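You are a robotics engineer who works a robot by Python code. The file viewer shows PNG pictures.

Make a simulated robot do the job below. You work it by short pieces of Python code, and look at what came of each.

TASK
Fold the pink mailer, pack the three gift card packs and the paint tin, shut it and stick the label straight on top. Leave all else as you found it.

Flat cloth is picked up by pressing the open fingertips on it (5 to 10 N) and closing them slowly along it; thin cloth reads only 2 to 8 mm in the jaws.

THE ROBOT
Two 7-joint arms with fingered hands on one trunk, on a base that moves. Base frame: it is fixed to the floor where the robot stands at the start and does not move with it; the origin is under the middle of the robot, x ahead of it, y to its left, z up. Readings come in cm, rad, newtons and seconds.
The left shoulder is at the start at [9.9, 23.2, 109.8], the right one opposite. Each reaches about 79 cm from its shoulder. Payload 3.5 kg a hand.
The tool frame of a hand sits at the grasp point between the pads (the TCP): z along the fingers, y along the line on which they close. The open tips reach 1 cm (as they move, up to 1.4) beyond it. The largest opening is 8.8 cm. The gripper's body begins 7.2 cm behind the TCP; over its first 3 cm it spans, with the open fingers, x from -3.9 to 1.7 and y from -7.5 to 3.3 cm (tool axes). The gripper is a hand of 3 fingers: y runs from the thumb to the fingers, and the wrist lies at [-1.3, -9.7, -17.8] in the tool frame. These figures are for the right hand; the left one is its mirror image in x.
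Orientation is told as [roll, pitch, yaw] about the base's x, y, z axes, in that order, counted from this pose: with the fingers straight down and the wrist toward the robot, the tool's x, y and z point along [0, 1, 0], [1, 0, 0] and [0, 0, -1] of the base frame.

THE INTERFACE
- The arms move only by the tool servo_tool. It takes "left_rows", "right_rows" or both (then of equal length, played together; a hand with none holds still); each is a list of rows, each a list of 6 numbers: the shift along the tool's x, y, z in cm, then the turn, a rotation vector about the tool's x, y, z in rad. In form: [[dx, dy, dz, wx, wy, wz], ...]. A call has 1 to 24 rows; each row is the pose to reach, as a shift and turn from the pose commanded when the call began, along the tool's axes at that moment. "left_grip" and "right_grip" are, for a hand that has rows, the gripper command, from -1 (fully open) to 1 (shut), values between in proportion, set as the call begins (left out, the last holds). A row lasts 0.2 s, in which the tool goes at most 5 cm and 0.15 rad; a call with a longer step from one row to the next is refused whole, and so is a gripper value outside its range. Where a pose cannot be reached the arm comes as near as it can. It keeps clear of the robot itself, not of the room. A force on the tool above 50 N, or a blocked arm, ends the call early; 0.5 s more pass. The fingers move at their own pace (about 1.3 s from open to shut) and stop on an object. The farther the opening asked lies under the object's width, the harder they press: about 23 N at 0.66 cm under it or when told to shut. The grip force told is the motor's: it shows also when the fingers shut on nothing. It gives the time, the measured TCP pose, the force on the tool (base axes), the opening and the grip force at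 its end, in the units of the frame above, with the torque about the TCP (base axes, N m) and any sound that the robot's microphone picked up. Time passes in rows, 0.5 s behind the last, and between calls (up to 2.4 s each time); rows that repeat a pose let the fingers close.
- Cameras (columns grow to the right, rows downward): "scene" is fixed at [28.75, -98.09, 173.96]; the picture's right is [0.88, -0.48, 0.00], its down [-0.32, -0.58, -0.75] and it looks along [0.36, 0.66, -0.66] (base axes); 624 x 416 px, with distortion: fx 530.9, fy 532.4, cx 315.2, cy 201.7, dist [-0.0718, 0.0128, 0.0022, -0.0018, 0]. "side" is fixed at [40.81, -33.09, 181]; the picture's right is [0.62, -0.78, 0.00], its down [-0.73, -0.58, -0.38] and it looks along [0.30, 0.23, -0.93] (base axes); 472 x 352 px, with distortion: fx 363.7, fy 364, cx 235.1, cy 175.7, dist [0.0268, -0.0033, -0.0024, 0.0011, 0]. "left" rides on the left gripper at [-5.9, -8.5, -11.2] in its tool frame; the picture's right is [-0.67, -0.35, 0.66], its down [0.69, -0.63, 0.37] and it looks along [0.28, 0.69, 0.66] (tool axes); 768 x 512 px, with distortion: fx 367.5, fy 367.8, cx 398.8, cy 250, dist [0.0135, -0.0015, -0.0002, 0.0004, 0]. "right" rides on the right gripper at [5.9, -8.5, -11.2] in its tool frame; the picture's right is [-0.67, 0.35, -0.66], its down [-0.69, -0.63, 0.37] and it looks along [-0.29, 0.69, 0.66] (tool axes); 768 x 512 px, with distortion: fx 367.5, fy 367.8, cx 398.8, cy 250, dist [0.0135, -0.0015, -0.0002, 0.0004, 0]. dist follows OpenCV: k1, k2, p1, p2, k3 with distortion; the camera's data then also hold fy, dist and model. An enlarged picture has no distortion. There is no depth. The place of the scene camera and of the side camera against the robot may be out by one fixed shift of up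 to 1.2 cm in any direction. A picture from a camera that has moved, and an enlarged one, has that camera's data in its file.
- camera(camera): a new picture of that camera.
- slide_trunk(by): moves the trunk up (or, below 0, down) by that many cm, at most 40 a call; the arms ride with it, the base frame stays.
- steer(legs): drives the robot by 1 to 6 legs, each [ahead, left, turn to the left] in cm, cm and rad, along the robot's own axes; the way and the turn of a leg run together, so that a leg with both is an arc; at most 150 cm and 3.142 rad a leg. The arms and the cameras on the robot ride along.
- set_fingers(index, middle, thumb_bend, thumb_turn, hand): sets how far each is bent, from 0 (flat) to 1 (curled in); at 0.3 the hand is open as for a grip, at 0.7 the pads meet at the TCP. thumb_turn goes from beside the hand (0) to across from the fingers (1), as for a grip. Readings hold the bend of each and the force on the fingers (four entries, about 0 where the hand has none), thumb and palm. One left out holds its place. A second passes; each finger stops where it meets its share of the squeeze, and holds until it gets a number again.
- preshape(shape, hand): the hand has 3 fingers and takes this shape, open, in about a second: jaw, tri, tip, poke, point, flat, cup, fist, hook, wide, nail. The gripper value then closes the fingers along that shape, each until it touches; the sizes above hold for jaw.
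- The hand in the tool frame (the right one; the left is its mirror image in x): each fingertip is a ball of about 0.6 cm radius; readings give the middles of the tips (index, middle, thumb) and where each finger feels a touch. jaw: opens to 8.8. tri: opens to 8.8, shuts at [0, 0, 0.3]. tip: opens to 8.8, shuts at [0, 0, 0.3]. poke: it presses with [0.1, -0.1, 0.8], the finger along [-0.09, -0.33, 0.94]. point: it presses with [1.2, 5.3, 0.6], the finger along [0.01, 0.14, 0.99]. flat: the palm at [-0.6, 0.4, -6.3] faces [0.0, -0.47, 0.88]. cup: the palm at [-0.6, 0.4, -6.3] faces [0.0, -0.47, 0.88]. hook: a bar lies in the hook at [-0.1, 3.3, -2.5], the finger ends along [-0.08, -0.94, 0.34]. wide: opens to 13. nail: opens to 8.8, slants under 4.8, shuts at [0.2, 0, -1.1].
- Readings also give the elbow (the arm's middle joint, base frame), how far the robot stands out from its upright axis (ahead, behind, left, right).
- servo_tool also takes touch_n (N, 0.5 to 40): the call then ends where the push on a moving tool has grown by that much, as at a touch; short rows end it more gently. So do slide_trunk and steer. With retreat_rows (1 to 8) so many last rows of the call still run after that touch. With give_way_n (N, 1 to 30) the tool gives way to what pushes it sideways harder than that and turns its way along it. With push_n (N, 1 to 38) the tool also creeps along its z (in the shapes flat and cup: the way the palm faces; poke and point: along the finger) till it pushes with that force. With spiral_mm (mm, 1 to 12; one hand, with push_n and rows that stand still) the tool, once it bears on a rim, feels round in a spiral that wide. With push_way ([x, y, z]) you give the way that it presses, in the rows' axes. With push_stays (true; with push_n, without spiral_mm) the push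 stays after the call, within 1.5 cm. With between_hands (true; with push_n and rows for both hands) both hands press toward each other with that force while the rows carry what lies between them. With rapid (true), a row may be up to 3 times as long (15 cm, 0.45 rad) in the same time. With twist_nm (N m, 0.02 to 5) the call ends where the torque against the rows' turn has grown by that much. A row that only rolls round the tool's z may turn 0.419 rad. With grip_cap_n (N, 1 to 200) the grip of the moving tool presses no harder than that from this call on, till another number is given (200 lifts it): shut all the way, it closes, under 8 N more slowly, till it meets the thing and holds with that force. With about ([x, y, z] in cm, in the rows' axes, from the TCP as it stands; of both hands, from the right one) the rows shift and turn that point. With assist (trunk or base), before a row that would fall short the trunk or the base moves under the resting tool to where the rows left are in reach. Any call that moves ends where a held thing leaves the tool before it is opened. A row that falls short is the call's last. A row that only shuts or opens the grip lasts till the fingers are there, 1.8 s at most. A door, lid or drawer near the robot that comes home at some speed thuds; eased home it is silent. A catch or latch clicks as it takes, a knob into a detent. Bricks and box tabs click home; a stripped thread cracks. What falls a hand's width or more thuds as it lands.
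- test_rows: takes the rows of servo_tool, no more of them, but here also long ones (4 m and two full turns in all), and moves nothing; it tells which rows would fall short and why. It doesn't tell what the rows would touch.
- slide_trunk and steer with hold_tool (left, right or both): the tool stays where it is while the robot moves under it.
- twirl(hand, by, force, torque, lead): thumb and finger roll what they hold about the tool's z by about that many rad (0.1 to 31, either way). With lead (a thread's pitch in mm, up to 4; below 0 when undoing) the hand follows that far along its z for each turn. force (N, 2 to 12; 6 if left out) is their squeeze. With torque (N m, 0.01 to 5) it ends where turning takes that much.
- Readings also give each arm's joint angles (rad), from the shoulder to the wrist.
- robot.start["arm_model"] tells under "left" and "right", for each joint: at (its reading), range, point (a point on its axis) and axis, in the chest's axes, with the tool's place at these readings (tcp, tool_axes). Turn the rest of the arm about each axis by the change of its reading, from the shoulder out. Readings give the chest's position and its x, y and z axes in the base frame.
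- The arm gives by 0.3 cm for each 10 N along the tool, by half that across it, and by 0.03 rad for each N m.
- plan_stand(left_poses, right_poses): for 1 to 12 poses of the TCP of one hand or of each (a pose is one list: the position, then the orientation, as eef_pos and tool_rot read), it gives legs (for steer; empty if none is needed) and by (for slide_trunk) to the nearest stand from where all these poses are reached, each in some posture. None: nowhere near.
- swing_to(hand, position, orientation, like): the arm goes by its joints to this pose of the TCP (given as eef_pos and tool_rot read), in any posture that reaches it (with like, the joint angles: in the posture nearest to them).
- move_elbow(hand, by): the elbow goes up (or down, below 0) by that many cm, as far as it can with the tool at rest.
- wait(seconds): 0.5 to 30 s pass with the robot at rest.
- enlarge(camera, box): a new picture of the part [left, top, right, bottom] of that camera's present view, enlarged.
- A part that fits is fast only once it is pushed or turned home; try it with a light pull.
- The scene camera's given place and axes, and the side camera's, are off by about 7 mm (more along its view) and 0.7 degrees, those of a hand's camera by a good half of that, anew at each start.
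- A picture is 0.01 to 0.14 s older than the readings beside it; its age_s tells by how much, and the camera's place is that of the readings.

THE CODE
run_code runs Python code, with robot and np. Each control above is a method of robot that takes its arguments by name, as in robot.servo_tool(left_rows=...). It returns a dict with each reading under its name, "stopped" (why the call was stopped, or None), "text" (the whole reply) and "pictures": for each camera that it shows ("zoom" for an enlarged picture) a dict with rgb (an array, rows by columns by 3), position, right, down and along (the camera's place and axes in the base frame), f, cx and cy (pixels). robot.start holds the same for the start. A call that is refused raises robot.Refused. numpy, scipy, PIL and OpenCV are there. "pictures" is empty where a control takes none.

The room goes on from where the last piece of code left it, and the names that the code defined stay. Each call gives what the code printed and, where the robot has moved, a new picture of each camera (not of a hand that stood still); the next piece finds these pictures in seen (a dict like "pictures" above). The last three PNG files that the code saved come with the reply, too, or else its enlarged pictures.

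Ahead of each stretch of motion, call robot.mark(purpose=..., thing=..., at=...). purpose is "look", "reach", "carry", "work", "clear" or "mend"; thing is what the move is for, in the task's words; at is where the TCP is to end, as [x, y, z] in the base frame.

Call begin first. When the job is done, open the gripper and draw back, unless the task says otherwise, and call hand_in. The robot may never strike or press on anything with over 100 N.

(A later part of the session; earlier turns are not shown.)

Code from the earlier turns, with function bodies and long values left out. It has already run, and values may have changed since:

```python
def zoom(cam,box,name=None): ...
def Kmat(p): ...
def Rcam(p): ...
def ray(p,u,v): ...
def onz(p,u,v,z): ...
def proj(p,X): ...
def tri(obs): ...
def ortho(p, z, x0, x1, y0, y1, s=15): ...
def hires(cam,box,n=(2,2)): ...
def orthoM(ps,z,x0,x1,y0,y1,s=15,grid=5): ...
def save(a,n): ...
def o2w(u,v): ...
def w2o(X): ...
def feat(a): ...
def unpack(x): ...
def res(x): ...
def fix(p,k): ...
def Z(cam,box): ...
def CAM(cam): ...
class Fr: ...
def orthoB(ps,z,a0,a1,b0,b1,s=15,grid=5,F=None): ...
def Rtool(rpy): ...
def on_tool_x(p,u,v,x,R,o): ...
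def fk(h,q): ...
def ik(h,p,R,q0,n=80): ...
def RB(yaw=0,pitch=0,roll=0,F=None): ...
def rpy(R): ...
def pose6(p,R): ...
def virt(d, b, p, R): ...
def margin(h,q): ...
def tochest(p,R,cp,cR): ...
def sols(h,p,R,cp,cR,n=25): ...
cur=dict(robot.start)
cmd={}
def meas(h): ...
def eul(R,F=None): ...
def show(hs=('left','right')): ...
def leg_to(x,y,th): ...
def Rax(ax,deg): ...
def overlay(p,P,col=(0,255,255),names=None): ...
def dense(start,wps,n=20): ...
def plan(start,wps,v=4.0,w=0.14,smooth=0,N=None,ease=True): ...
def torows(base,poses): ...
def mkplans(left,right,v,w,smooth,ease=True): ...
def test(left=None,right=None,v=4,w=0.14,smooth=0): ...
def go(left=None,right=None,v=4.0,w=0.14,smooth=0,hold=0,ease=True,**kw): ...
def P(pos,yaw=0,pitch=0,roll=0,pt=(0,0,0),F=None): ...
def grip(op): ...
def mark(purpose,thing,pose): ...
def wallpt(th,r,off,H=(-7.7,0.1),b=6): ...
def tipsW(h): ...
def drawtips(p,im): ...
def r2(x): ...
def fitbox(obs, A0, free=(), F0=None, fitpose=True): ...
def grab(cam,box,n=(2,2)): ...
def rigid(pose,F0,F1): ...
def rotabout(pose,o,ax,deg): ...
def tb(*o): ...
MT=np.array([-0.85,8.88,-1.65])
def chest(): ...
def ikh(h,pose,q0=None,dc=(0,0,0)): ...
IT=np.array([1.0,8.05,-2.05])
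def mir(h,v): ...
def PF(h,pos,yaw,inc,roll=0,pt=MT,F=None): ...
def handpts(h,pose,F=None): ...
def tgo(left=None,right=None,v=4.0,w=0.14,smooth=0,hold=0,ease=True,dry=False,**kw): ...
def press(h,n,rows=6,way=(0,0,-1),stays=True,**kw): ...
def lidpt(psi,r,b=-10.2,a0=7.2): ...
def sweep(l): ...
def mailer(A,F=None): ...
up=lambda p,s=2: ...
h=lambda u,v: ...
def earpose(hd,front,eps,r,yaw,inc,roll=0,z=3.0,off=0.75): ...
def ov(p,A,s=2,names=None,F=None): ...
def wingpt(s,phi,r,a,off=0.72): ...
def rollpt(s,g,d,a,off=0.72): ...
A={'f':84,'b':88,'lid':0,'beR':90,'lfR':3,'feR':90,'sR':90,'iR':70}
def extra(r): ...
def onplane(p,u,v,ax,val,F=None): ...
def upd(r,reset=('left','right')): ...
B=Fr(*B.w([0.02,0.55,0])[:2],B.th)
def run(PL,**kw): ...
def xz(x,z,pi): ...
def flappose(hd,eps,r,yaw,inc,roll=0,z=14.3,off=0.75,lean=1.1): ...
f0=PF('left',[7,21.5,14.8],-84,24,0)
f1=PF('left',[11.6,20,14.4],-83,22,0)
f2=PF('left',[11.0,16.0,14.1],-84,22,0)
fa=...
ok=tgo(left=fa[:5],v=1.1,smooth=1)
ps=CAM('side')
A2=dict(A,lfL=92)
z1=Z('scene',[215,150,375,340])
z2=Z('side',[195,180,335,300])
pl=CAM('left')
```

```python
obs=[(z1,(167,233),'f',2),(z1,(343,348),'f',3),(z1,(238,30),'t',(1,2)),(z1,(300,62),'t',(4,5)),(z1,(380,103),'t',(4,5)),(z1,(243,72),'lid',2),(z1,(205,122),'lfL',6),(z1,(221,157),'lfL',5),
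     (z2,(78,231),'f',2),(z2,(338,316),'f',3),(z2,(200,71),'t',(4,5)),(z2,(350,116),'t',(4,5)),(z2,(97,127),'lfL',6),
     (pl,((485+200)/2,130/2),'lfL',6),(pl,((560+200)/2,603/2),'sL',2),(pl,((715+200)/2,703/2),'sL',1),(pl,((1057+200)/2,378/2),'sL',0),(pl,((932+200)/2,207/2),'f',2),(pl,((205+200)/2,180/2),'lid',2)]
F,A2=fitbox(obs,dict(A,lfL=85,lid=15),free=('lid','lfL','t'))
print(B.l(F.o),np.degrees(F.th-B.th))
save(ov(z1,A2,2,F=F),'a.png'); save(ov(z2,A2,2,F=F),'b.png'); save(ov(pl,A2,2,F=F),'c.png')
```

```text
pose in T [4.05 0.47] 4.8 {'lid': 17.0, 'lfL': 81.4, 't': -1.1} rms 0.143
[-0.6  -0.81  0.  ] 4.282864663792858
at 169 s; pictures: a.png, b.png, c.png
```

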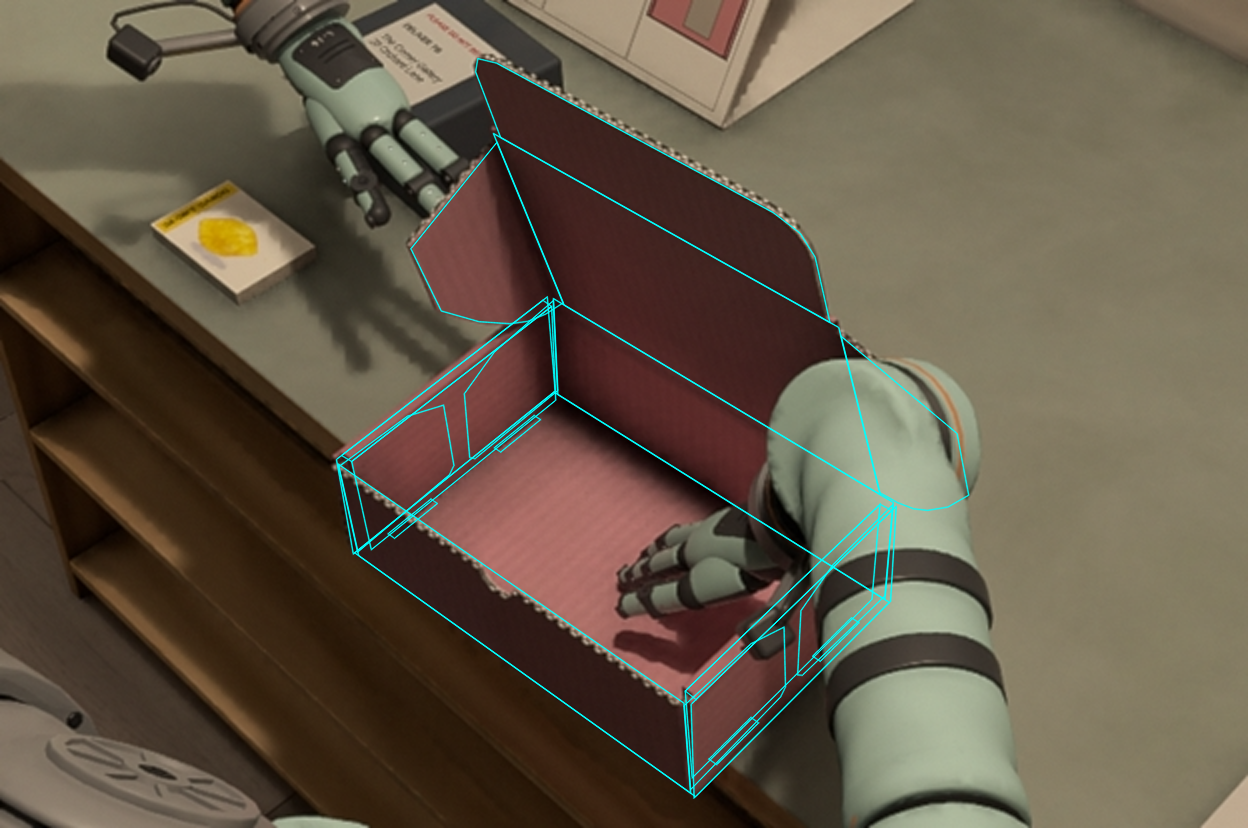

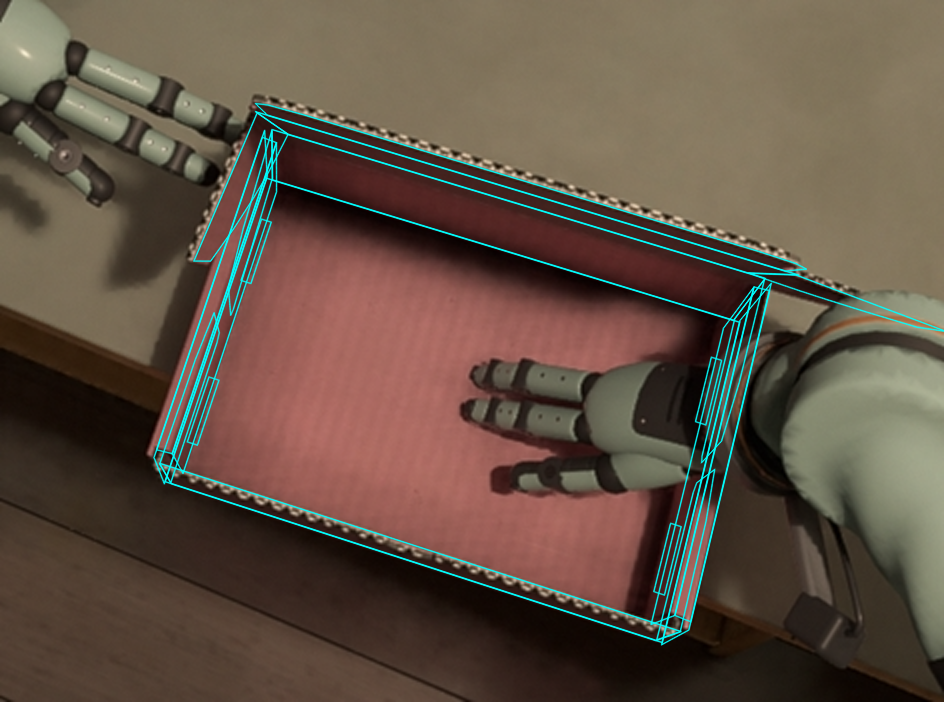

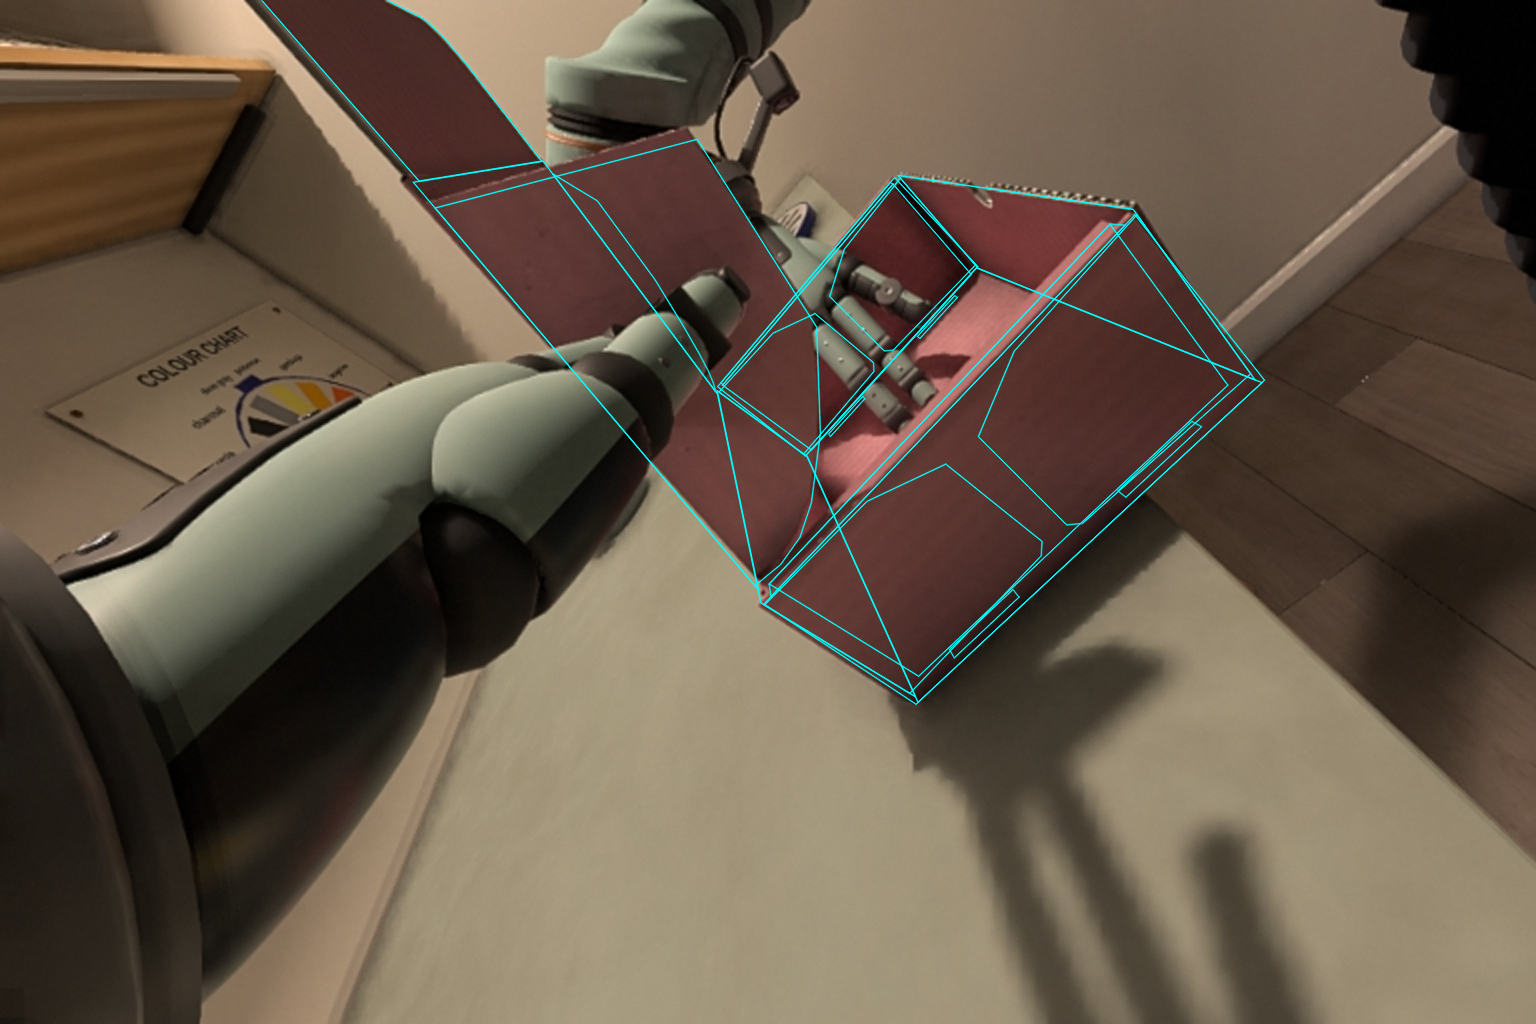

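```python
B=F
from scipy.optimize import fsolve
def flapsim(tip,Mf=0.125,k=0.0087,mu=0.0,s_=1,l0=-2,x0=(0,90)):
    # tip: ball centre in B; unknown lid lean lam (deg, forward +, from rest), flap angle eps
    def geo(x):
        lam,e=np.radians(x[0]+l0),np.radians(x[1])
        u=np.array([-np.sin(lam),0,np.cos(lam)]); n=np.array([-np.cos(lam),0,-np.sin(lam)]); b=np.array([0,s_,0.])
        d=np.array(tip)-np.array([7.96,s_*10.8,7.35]); er=np.cos(e)*b+np.sin(e)*n; no=-np.cos(e)*n+np.sin(e)*b
        r=d@er; N=Mf/(max(r,0.3)/100); Fv=-N*no+mu*N*er; pc=d-0.7*no
        tq=np.cross(pc/100,Fv)@np.array([0,-1,0])
        return d@no-0.75, tq-k*x[0], r, d@u, N, Fv
    x=fsolve(lambda x:(geo(x)[0],geo(x)[1]*30),x0); g=geo(x)
    return x,g[2],g[3],g[4]
for tip in [(5.1,11.9,14.3),(3.8,11.9,14.3),(3.6,11,14.4),(4,10,14.5),(4.6,9,14.6),(5.2,8.2,14.7),(5.6,7.6,14.7),(5.8,7.2,14.7)]:
    print(tip,*['| mu %.1f lam %.0f eps %.0f r %.1f s %.1f N %.1f'%(mu,*flapsim(tip,mu=mu)[0],*flapsim(tip,mu=mu)[1:]) for mu in(-0.3,0,0.3)])
show()
```

```text
code90:12: RuntimeWarning: The iteration is not making good progress, as measured by the 
 improvement from the last five Jacobian evaluations.
  x=fsolve(lambda x:(geo(x)[0],geo(x)[1]*30),x0); g=geo(x)
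(5.1, 11.9, 14.3) | mu -0.3 lam -5 eps 85 r 3.8 s 6.5 N 3.3 | mu 0.0 lam 6 eps 82 r 2.5 s 7.1 N 4.9 | mu 0.3 lam 20 eps 104 r 0.3 s 7.5 N 40.4
code90:12: RuntimeWarning: The iteration is not making good progress, as measured by the 
 improvement from the last ten iterations.
  x=fsolve(lambda x:(geo(x)[0],geo(x)[1]*30),x0); g=geo(x)
(3.8, 11.9, 14.3) | mu -0.3 lam -4 eps 86 r 5.0 s 6.5 N 2.5 | mu 0.0 lam 2 eps 85 r 4.2 s 6.9 N 2.9 | mu 0.3 lam 15 eps 87 r 2.5 s 7.7 N 4.9
(3.6, 11, 14.4) | mu -0.3 lam -7 eps 96 r 5.3 s 6.3 N 2.3 | mu 0.0 lam -2 eps 96 r 4.8 s 6.7 N 2.6 | mu 0.3 lam 4 eps 98 r 4.0 s 7.2 N 3.1
(4, 10, 14.5) | mu -0.3 lam -10 eps 107 r 5.3 s 6.2 N 2.3 | mu 0.0 lam -6 eps 108 r 4.9 s 6.5 N 2.5 | mu 0.3 lam -1 eps 110 r 4.4 s 6.9 N 2.9
(4.6, 9, 14.6) | mu -0.3 lam -12 eps 118 r 5.3 s 6.2 N 2.4 | mu 0.0 lam -9 eps 120 r 5.0 s 6.5 N 2.5 | mu 0.3 lam -6 eps 122 r 4.6 s 6.7 N 2.7
(5.2, 8.2, 14.7) | mu -0.3 lam -14 eps 127 r 5.3 s 6.3 N 2.3 | mu 0.0 lam -12 eps 129 r 5.1 s 6.5 N 2.5 | mu 0.3 lam -9 eps 131 r 4.8 s 6.7 N 2.6
(5.6, 7.6, 14.7) | mu -0.3 lam -15 eps 134 r 5.4 s 6.3 N 2.3 | mu 0.0 lam -13 eps 136 r 5.2 s 6.5 N 2.4 | mu 0.3 lam -10 eps 138 r 5.0 s 6.7 N 2.5
(5.8, 7.2, 14.7) | mu -0.3 lam -16 eps 138 r 5.5 s 6.4 N 2.3 | mu 0.0 lam -13 eps 140 r 5.4 s 6.5 N 2.3 | mu 0.3 lam -11 eps 142 r 5.2 s 6.7 N 2.4
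t 169.3 stopped: None []
left tcp [ 4.53 19.8  10.13] ypr [-93.6 -18.9  -0.1] F [1.85 7.64 0.9 ] open 0.01 gf 0.0 ff [0.0, 6.4, 0.1, 0.1, 0.1, 0.0]
   tips [ 2.94 12.83 14.69] [ 5.13 11.93 14.29] [ 0.9  16.8  15.53] q [ 1.45  1.11 -1.85  1.41 -0.36  0.99  0.96] el [-15.  45.  40.]
right tcp [-0.46 -9.37  0.99] ypr [84.1 11.3 -0.1] F [-5.   -3.01 13.6 ] open 0.0 gf 0.0 ff [0.1, 13.9, 0.1, 0.0, 0.1, 0.0]
   tips [-0.63 -0.9   1.43] [ 1.23 -0.8   0.71] [-3.32 -3.67  3.86] q [ 0.81  0.6  -0.81  1.53  1.64 -1.52 -0.28] el [-22. -34.  21.]
at 169 s; pictures: none, as the robot has not moved
```

```python
pts=[(3.9,12.0,14.3),(3.6,11,14.4),(4,10,14.6),(4.6,9,14.8),(5.2,8.2,14.9)]
fb=[PF('left',p,-91,22,0) for p in pts]
mark('work','left lid flap of the pink mailer',fb[-1])
ok=tgo(left=fb,v=1.0,smooth=1)
show()
z1=Z('scene',[215,150,375,340]); z2=Z('side',[195,160,335,300]); pl=CAM('left')
A2.update(lid=-11,lfL=129,t=0)
save(ov(z1,A2,2,names=['lid','t','lfL','f']),'a.png'); save(ov(z2,A2,2,names=['lid','t','lfL','f']),'b.png')
```

```text
>> ["left joints allow a turn about the tool's z of: [6.283, -3.491]"]
t 171.3 stopped: None []
left tcp [ 4.26 16.11 10.75] ypr [-91.5 -18.3   0.3] F [-1.35  1.8   0.2 ] open 8.03 gf 0.0 ff [0.1, 1.8, 0.0, 0.0, 0.0, 0.0]
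   tips [ 3.12  9.15 15.2 ] [ 4.64  8.17 16.02] [ 0.7  12.92 16.09] q [ 1.48  1.08 -1.84  1.49 -0.33  0.83  1.09] el [-14.  44.  41.]
right tcp [-0.36 -9.49  0.71] ypr [83.7 12.  -0.3] F [-1.13 -2.67 10.6 ] open 0.0 gf 0.1 ff [0.1, 10.9, 0.0, 0.0, 0.0, 0.0]
   tips [-0.48 -1.02  1.06] [ 2.14 -0.54  0.47] [-3.2  -3.73  3.51] q [ 0.81  0.6  -0.81  1.53  1.63 -1.52 -0.27] el [-22. -34.  21.]
at 171 s; pictures: scene, left, side, a.png, b.png
```

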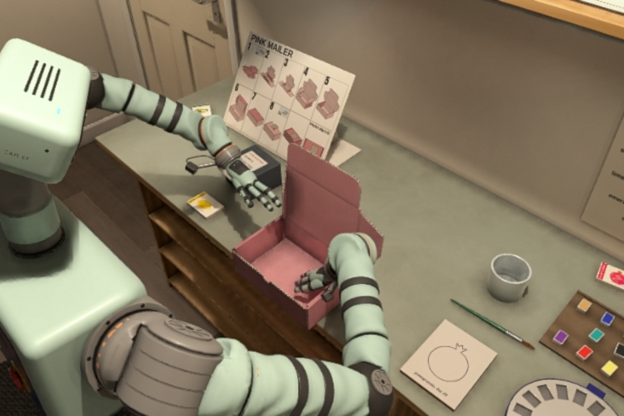

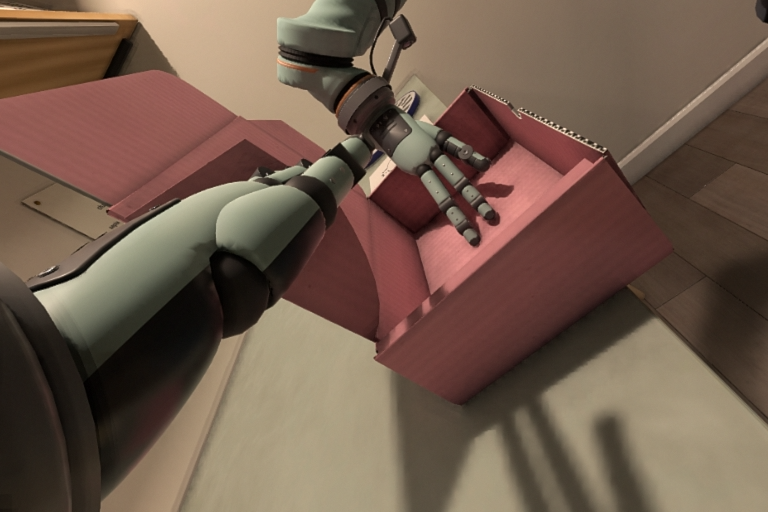

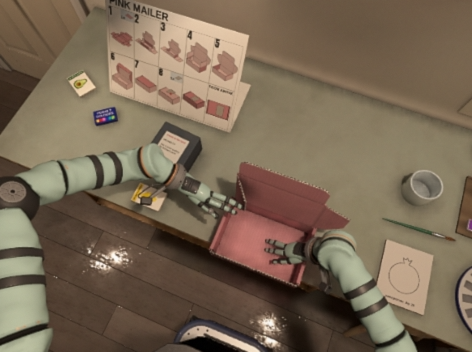

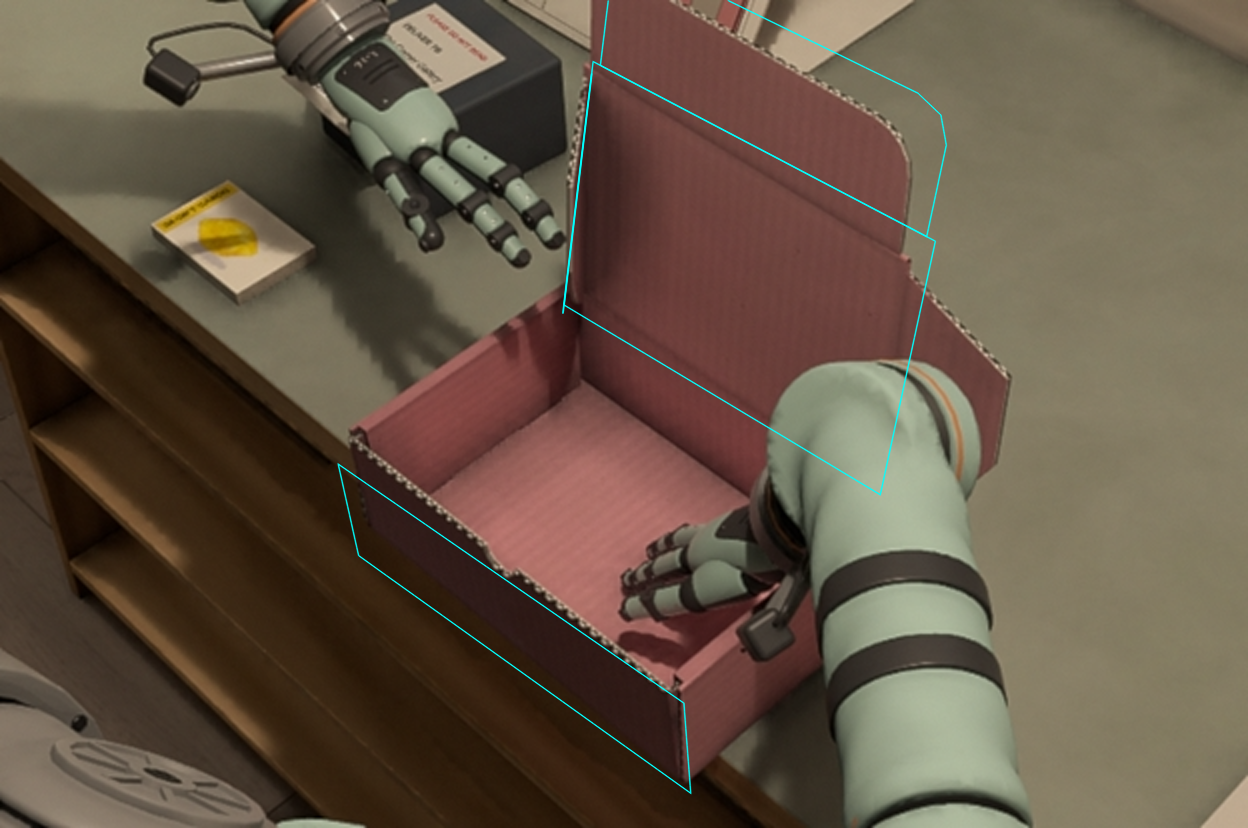

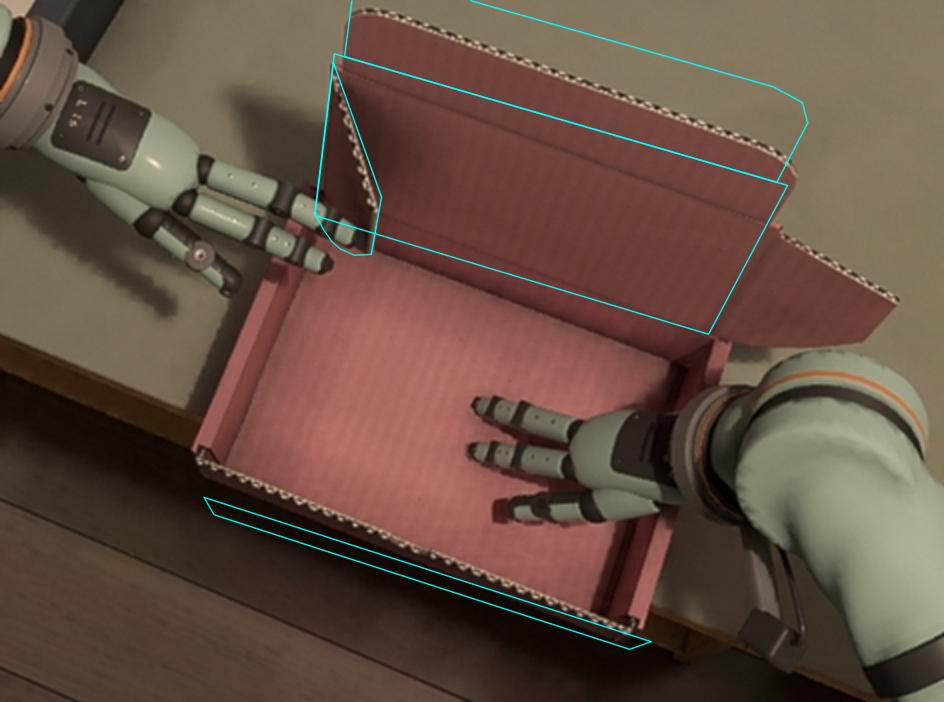

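```python
H=lambda u,v:(u/2,v/2)
obs=[(z1,H(353,436),'f',2),(z1,H(675,693),'f',3),(z1,H(690,782),'f',0),(z1,H(908,258),'lid',3),(z1,H(588,65),'lid',2),(z1,H(1010,376),'lfR',6),(z1,H(570,190),'lfL',6),(z1,H(750,38),'t',(4,5)),
     (z2,H(200,456),'f',2),(z2,H(634,632),'f',3),(z2,H(777,226),'lid',3),(z2,H(336,58),'lid',2),(z2,H(373,208),'lfL',6),(z2,H(897,298),'lfR',6),(z2,H(500,52),'t',(4,5)),(z2,H(700,124),'t',(4,5))]
F,A2=fitbox(obs,A2,free=('lid','lfL','t','lfR'))
print(B.l(F.o),np.degrees(F.th-B.th))
save(ov(z1,A2,2,F=F),'a.png'); save(ov(z2,A2,2,F=F),'b.png')
```

```text
pose in T [5.08 0.89] 1.3 {'lid': -1.8, 'lfL': 128.8, 't': -0.2, 'lfR': 2.3} rms 0.123
[1.05 0.33 0.  ] -3.527834632806595
at 171 s; pictures: a.png, b.png
```

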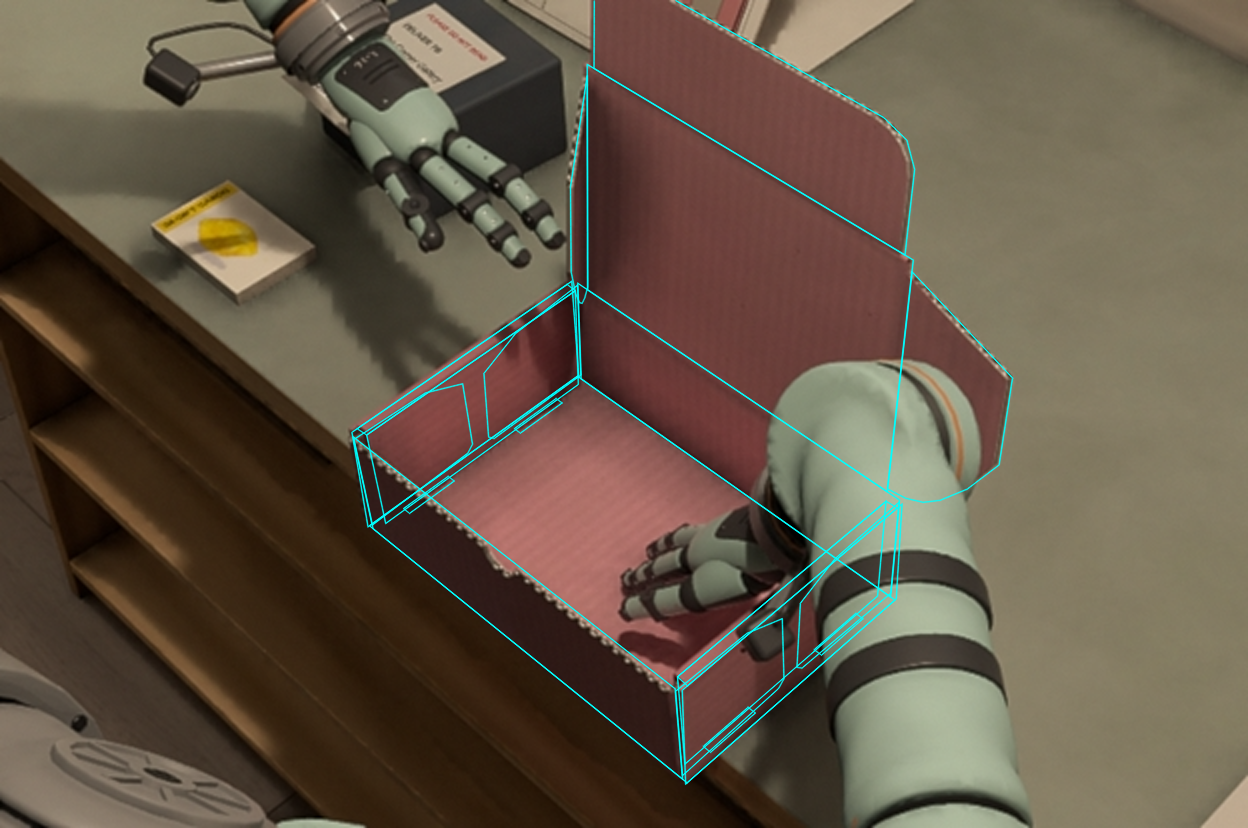

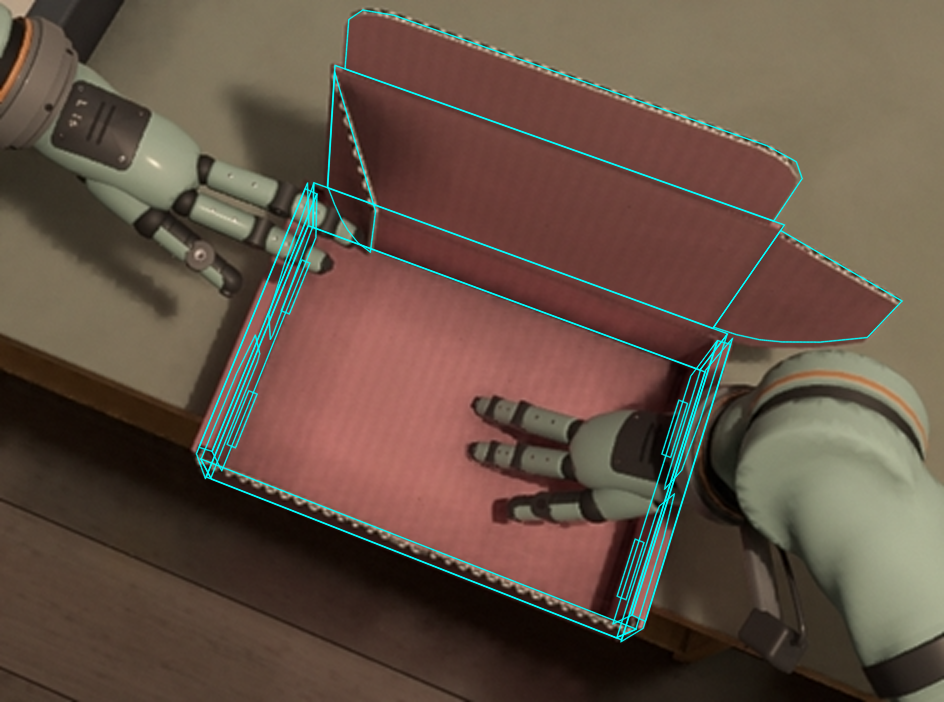

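```python
B=F; cmd['left']=meas('left')
show(['left'])
l1=PF('left',[1.8,9.3,15],-85,24); l2=PF('left',[-0.8,9.0,14.5],-76,28); l3=PF('left',[-0.8,5.5,10],-55,45)
lh0=PF('left',[2.5,-1.5,3],-45,54); lh=PF('left',[2.5,-1.5,1.1],-45,54)
for q in (l1,l2,l3,lh): print(handpts('left',q))
mark('clear','left lid flap of the pink mailer',l3)
print(tgo(left=[l1,l2,l3,lh0,lh],dry=True))
ok=tgo(left=[l1,l2,l3],v=2.0,smooth=2)
show()
z1=Z('scene',[215,130,395,340]); z2=Z('side',[195,150,355,300])
A2.update(lfL=90)
save(ov(z1,A2,2,names=['lid','t','lfL','lfR','f']),'a.png'); save(ov(z2,A2,2,names=['lid','t','lfL','lfR','f']),'b.png')
```

```text
t 171.3 stopped: None []
left tcp [ 2.23 15.96 10.75] ypr [-88.  -18.3   0.3] F [-1.46  1.71  0.2 ] open 8.03 gf 0.0 ff [0.1, 1.8, 0.0, 0.0, 0.0, 0.0]
   tips [ 1.52  8.93 15.2 ] [ 3.09  8.05 16.02] [-1.12 12.55 16.09] q [ 1.48  1.08 -1.84  1.49 -0.33  0.83  1.09] el [-18.  43.  41.]
i[-0.1 10.1 15.1] m[ 1.6  9.2 15.9] th[-2.9 13.5 16.2] mcp[ 0.3 16.8 18.1] fl[ 0.9 25.  20.8] wr[ 0.3 31.6 25.4] cam[-6.7 28.7 20. ]
i[-2.8  9.4 14.7] m[-1.   8.8 15.4] th[-6.1 12.3 16. ] mcp[-3.4 16.  18.1] fl[-4.  23.9 21.3] wr[-5.6 30.  26.4] cam[-12.1  26.4  20.9]
i[-2.7  5.1 10.5] m[-0.8  5.1 10.8] th[-6.5  6.2 12.8] mcp[-4.9  9.9 15.6] fl[-7.6 16.1 21. ] wr[-10.2  19.8  27.7] cam[-16.   15.5  21.9]
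i[ 0.7 -2.3  1.7] m[ 2.7 -2.   1.9] th[-2.9 -2.2  4.4] mcp[-1.7  1.5  7.6] fl[-4.7  6.4 13.9] wr[-7.2  8.8 21.3] cam[-12.8   4.2  15.5]
10 rows; every row is in reach
True
>> ["left joints allow a turn about the tool's z of: [5.411, -1.396]"]
t 174.2 stopped: None []
left tcp [-6.44 12.39  9.21] ypr [-54.6   5.   -0.1] F [-0.51  0.37  0.5 ] open 8.03 gf 0.1 ff [0.0, 0.1, 0.1, 0.1, 0.1, 0.0]
   tips [-2.48  5.06 10.68] [-0.45  5.56 10.04] [-6.27  6.21 12.84] q [ 2.05  0.84 -2.46  2.12  0.16 -0.29  1.98] el [-15.  34.  53.]
right tcp [-0.57 -9.93  0.76] ypr [86.2 11.5 -0.3] F [ 5.18 -1.52 13.8 ] open 0.0 gf 0.0 ff [0.0, 13.5, 0.0, 0.1, 0.0, 0.1]
   tips [-1.07 -1.47  1.18] [ 0.9  -0.95  0.72] [-3.66 -4.33  3.61] q [ 0.81  0.59 -0.81  1.53  1.62 -1.51 -0.27] el [-21. -36.  21.]
at 174 s; pictures: scene, left, side, a.png, b.png
```

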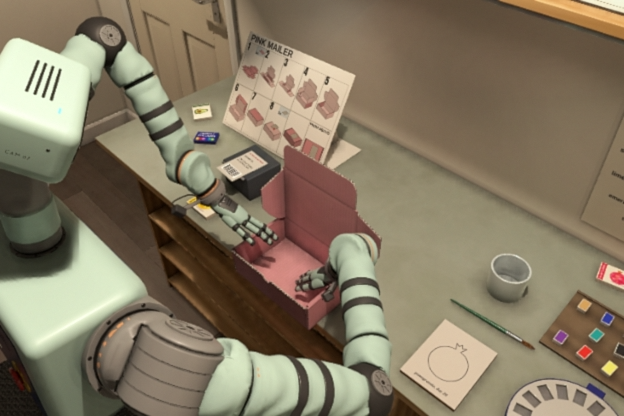

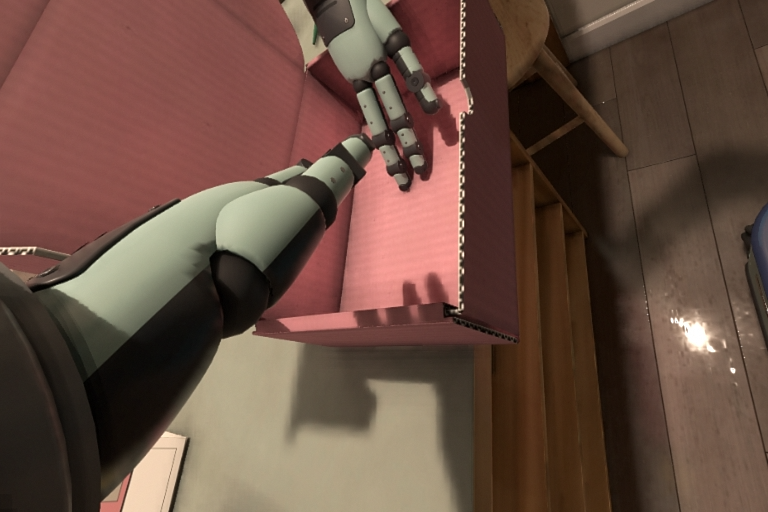

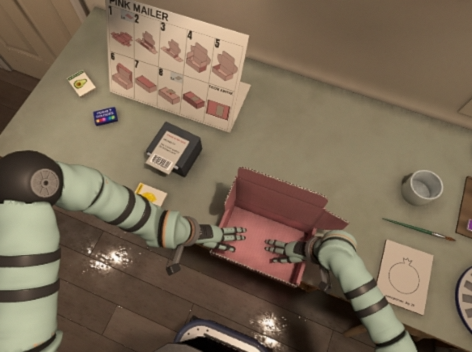

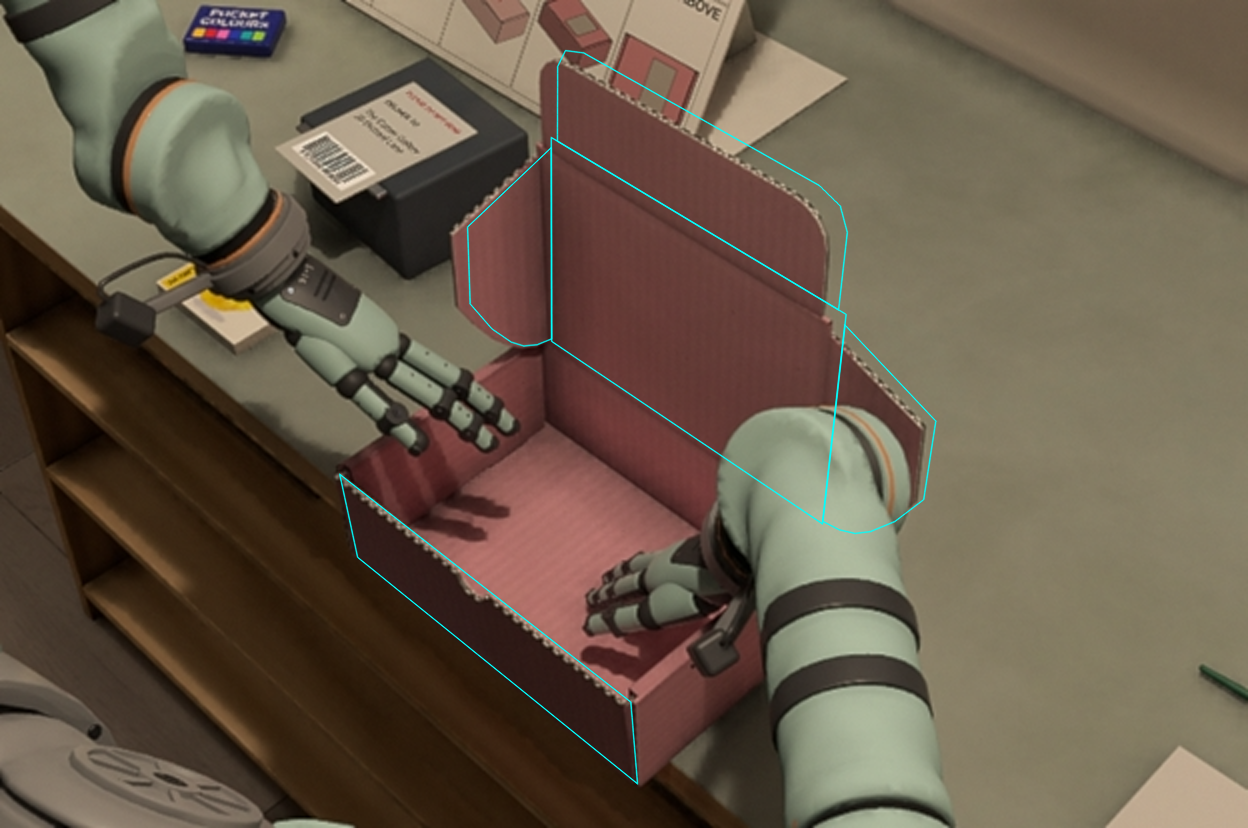

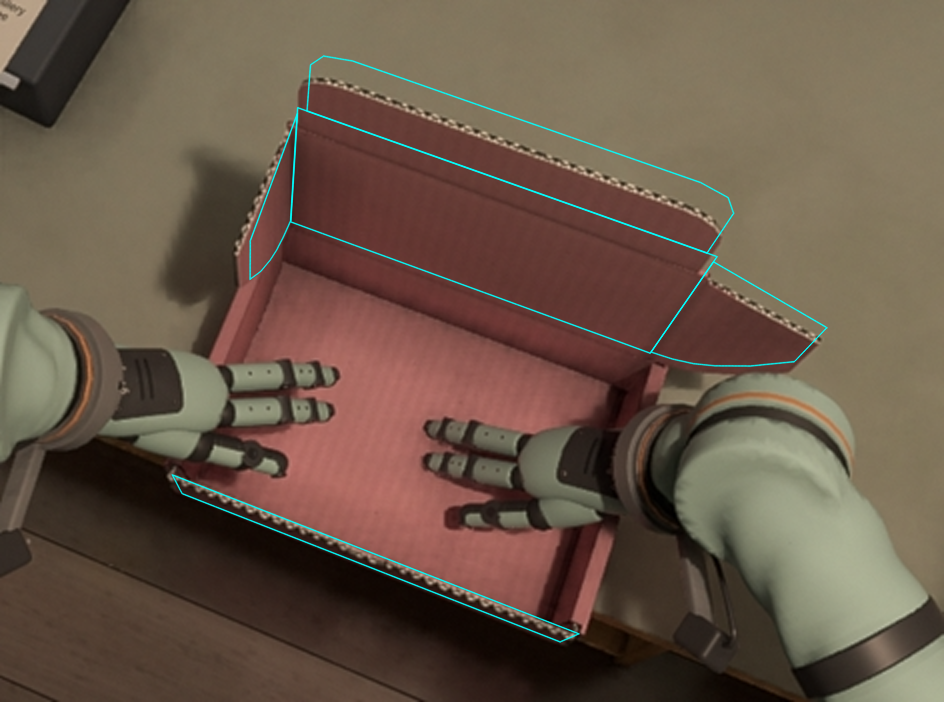

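```python
obs=[(z1,H(338,476),'f',2),(z1,H(628,704),'f',3),(z1,H(637,785),'f',0),(z1,H(831,318),'lid',3),(z1,H(541,145),'lid',2),(z1,H(924,425),'lfR',6),(z1,H(453,230),'lfL',6),(z1,H(456,306),'lfL',5),(z1,H(700,135),'t',(4,5)),
     (z2,H(171,477),'f',2),(z2,H(574,634),'f',3),(z2,H(707,274),'lid',3),(z2,H(291,122),'lid',2),(z2,H(237,252),'lfL',6),(z2,H(820,341),'lfR',6),(z2,H(450,124),'t',(4,5)),(z2,H(650,194),'t',(4,5))]
F,A2=fitbox(obs,A2,free=('lid','lfL','t','lfR'))
print(B.l(F.o),np.degrees(F.th-B.th))
B=F; A=A2
def flaptip(eps,lam,r,s,s_=-1):
    l,e=np.radians(lam-2),np.radians(eps)
    u=np.array([-np.sin(l),0,np.cos(l)]); n=np.array([-np.cos(l),0,-np.sin(l)]); b=np.array([0,s_,0.])
    er=np.cos(e)*b+np.sin(e)*n; no=-np.cos(e)*n+np.sin(e)*b
    return np.array([7.96,s_*10.8,7.35])+s*u+r*er+0.75*no,no
for eps,lam,r,s in [(2,2,5,7),(10,17,5,7),(30,18,5.2,7),(50,16,5.3,7),(64,14,5.5,7),(64,14,3.5,7),(80,10,4.2,7),(95,6,4.8,7.2),(112,2,5,7.5),(131,-2,5.2,8)]:
    X,no=flaptip(eps,lam,r,s); print(eps,lam,X.round(1))
R=RB(90,-18); print(B.R.T@R@IT-B.R.T@R@MT)
R=RB(75,-18); print(B.R.T@R@IT-B.R.T@R@MT)
```

```text
pose in T [4.93 0.91] 1.3 {'lid': 1.0, 'lfL': 86.0, 't': 0.9, 'lfR': 2.9} rms 0.08
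[-0.15  0.02  0.  ] 0.052729723452618046
2 2 [  8.5 -15.8  14.4]
10 17 [  6.  -15.9  14.1]
30 18 [  4.2 -15.7  13.5]
50 16 [  2.8 -14.8  13.3]
64 14 [  2.  -13.9  13.2]
64 14 [  3.7 -13.   13.6]
80 10 [  3.  -12.3  13.7]
95 6 [  2.6 -11.1  14.2]
112 2 [ 3.  -9.6 14.8]
131 -2 [ 4.1 -8.  15.6]
[-1.85 -0.91  0.12]
[-2.02 -0.4   0.12]
at 174 s; pictures: none, as the robot has not moved
```

```python
cmd['right']=meas('right')
lh0=PF('left',[2.6,-2.4,4.5],-46,53); lh=PF('left',[3.5,-4.2,1.2],-45,54)
rr=[PF('right',[0.8,-2,5],86,50),PF('right',[2,-11,13.5],86,32),PF('right',[4.5,-20.5,14.6],84,24),PF('right',[11,-20.2,14.3],83,22),PF('right',[11,-15.4,14.2],85,22)]
pts=[(10.4,-14.9,14.2),(7.85,-15.0,14),(6.05,-14.8,13.7),(4.6,-13.9,13.5),(3.5,-13.0,13.5),(2.8,-12.2,13.8),(2.7,-11.1,14.2),(3.1,-9.6,14.5),(4.4,-7.8,14.8)]
fr=[PF('right',p,y,22,0) for p,y in zip(pts,[86,88,90,90,90,90,90,90,90])]
print(tgo(right=rr+fr,dry=True))
PL,n=mkplans([lh0,lh],rr,3.5,0.14,2)
for a_,b_ in zip(PL['left'],PL['right']): print(B.l(a_[0]+a_[1]@mir('left',MT)).round(1),B.l(b_[0]+b_[1]@MT).round(1))
print(tgo(left=[lh0,lh],right=rr,v=3.5,smooth=2,dry=True))
```

```text
14 rows; every row is in reach
True
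[-0.2  4.9  9.7] [ 0.9 -1.4  2.6]
[0.3 3.8 8.9] [ 0.9 -2.9  5.9]
[0.7 2.7 8.1] [ 1.3 -5.9  8.8]
[1.1 1.6 7.4] [ 1.7 -8.9 11.6]
[1.5 0.5 6.6] [  2.3 -12.2  13.6]
[ 1.9 -0.5  5.8] [  3.3 -15.8  14.1]
[ 2.3 -1.6  5.1] [  4.2 -19.4  14.5]
[ 2.7 -2.6  4.2] [  7.1 -20.4  14.5]
[ 3.  -3.2  3. ] [ 10.6 -20.2  14.3]
[ 3.4 -3.9  1.7] [ 11.  -17.   14.2]
[ 3.5 -4.2  1.2] [ 11.  -15.4  14.2]
11 rows; every row is in reach
True
at 174 s; pictures: scene, side
```

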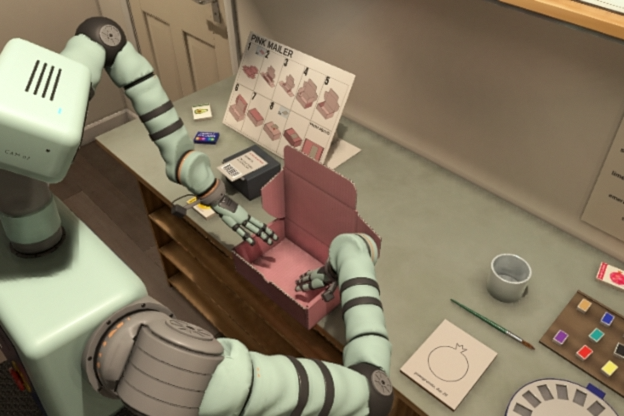

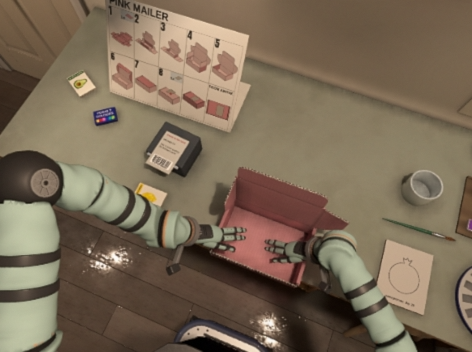

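```python
mark('reach','right lid flap of the pink mailer',rr[3])
ok=tgo(left=[lh0,lh],right=rr[:4],v=3.3,smooth=2)
show()
if ok:
    mark('work','pink mailer (hold it down)',lh)
    press('left',14,rows=6); cmd['left']=meas('left')
show()
z2=Z('side',[195,150,375,300]); save(ov(z2,A,2,names=['lid','t','lfL','lfR','f']),'b.png')
```

```text
>> ["left joints allow a turn about the tool's z of: [1.92, -0.349]", "right joints allow a turn about the tool's z of: [2.967, -0.349]"]
t 177.6 stopped: None []
left tcp [-3.59  1.46  1.57] ypr [-44.9  14.3  -0.1] F [-1.06  0.65  0.5 ] open 8.03 gf 0.1 ff [0.1, 0.0, 0.0, 0.1, 0.0, 0.0]
   tips [ 1.63 -5.19  1.69] [ 3.47 -4.28  0.94] [-2.03 -4.97  4.33] q [ 2.03  0.22 -2.5   1.69  0.59 -0.2   2.13] el [-13.  16.  48.]
right tcp [  9.4  -27.49  10.04] ypr [ 84.2 -15.5   0.3] F [ 0.07 -0.44  0.  ] open 0.0 gf 0.0 ff [0.0, 0.0, 0.0, 0.0, 0.1, 0.0]
   tips [  9.12 -20.13  14.23] [ 11.1  -19.5   13.99] [  6.37 -23.66  15.06] q [ 0.9   0.78 -0.43  0.9   2.39 -1.77 -0.93] el [-19. -40.  26.]
["left joints allow a turn about the tool's z of: [1.745, -0.349]"]
t 179.3 stopped: None []
left tcp [-3.4   1.39  0.63] ypr [-44.9  12.5   0.2] F [-2.04  1.17 10.4 ] open 8.03 gf 0.1 ff [0.0, 10.1, 0.0, 0.0, 0.0, 0.0]
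   tips [ 1.82 -5.27  1.  ] [ 3.79 -4.63  0.46] [-1.9  -4.99  3.54] q [ 1.98  0.24 -2.47  1.68  0.56 -0.26  2.12] el [-12.  17.  47.]
right tcp [  9.36 -27.5    9.98] ypr [ 84.2 -15.5   0.2] F [-0.15 -0.48  0.2 ] open 0.0 gf 0.1 ff [0.1, 0.0, 0.1, 0.0, 0.0, 0.0]
   tips [  9.07 -20.14  14.18] [ 11.06 -19.51  13.94] [  6.32 -23.67  14.99] q [ 0.9   0.77 -0.43  0.89  2.39 -1.78 -0.93] el [-20. -40.  26.]
at 179 s; pictures: scene, right, left, side, b.png
```

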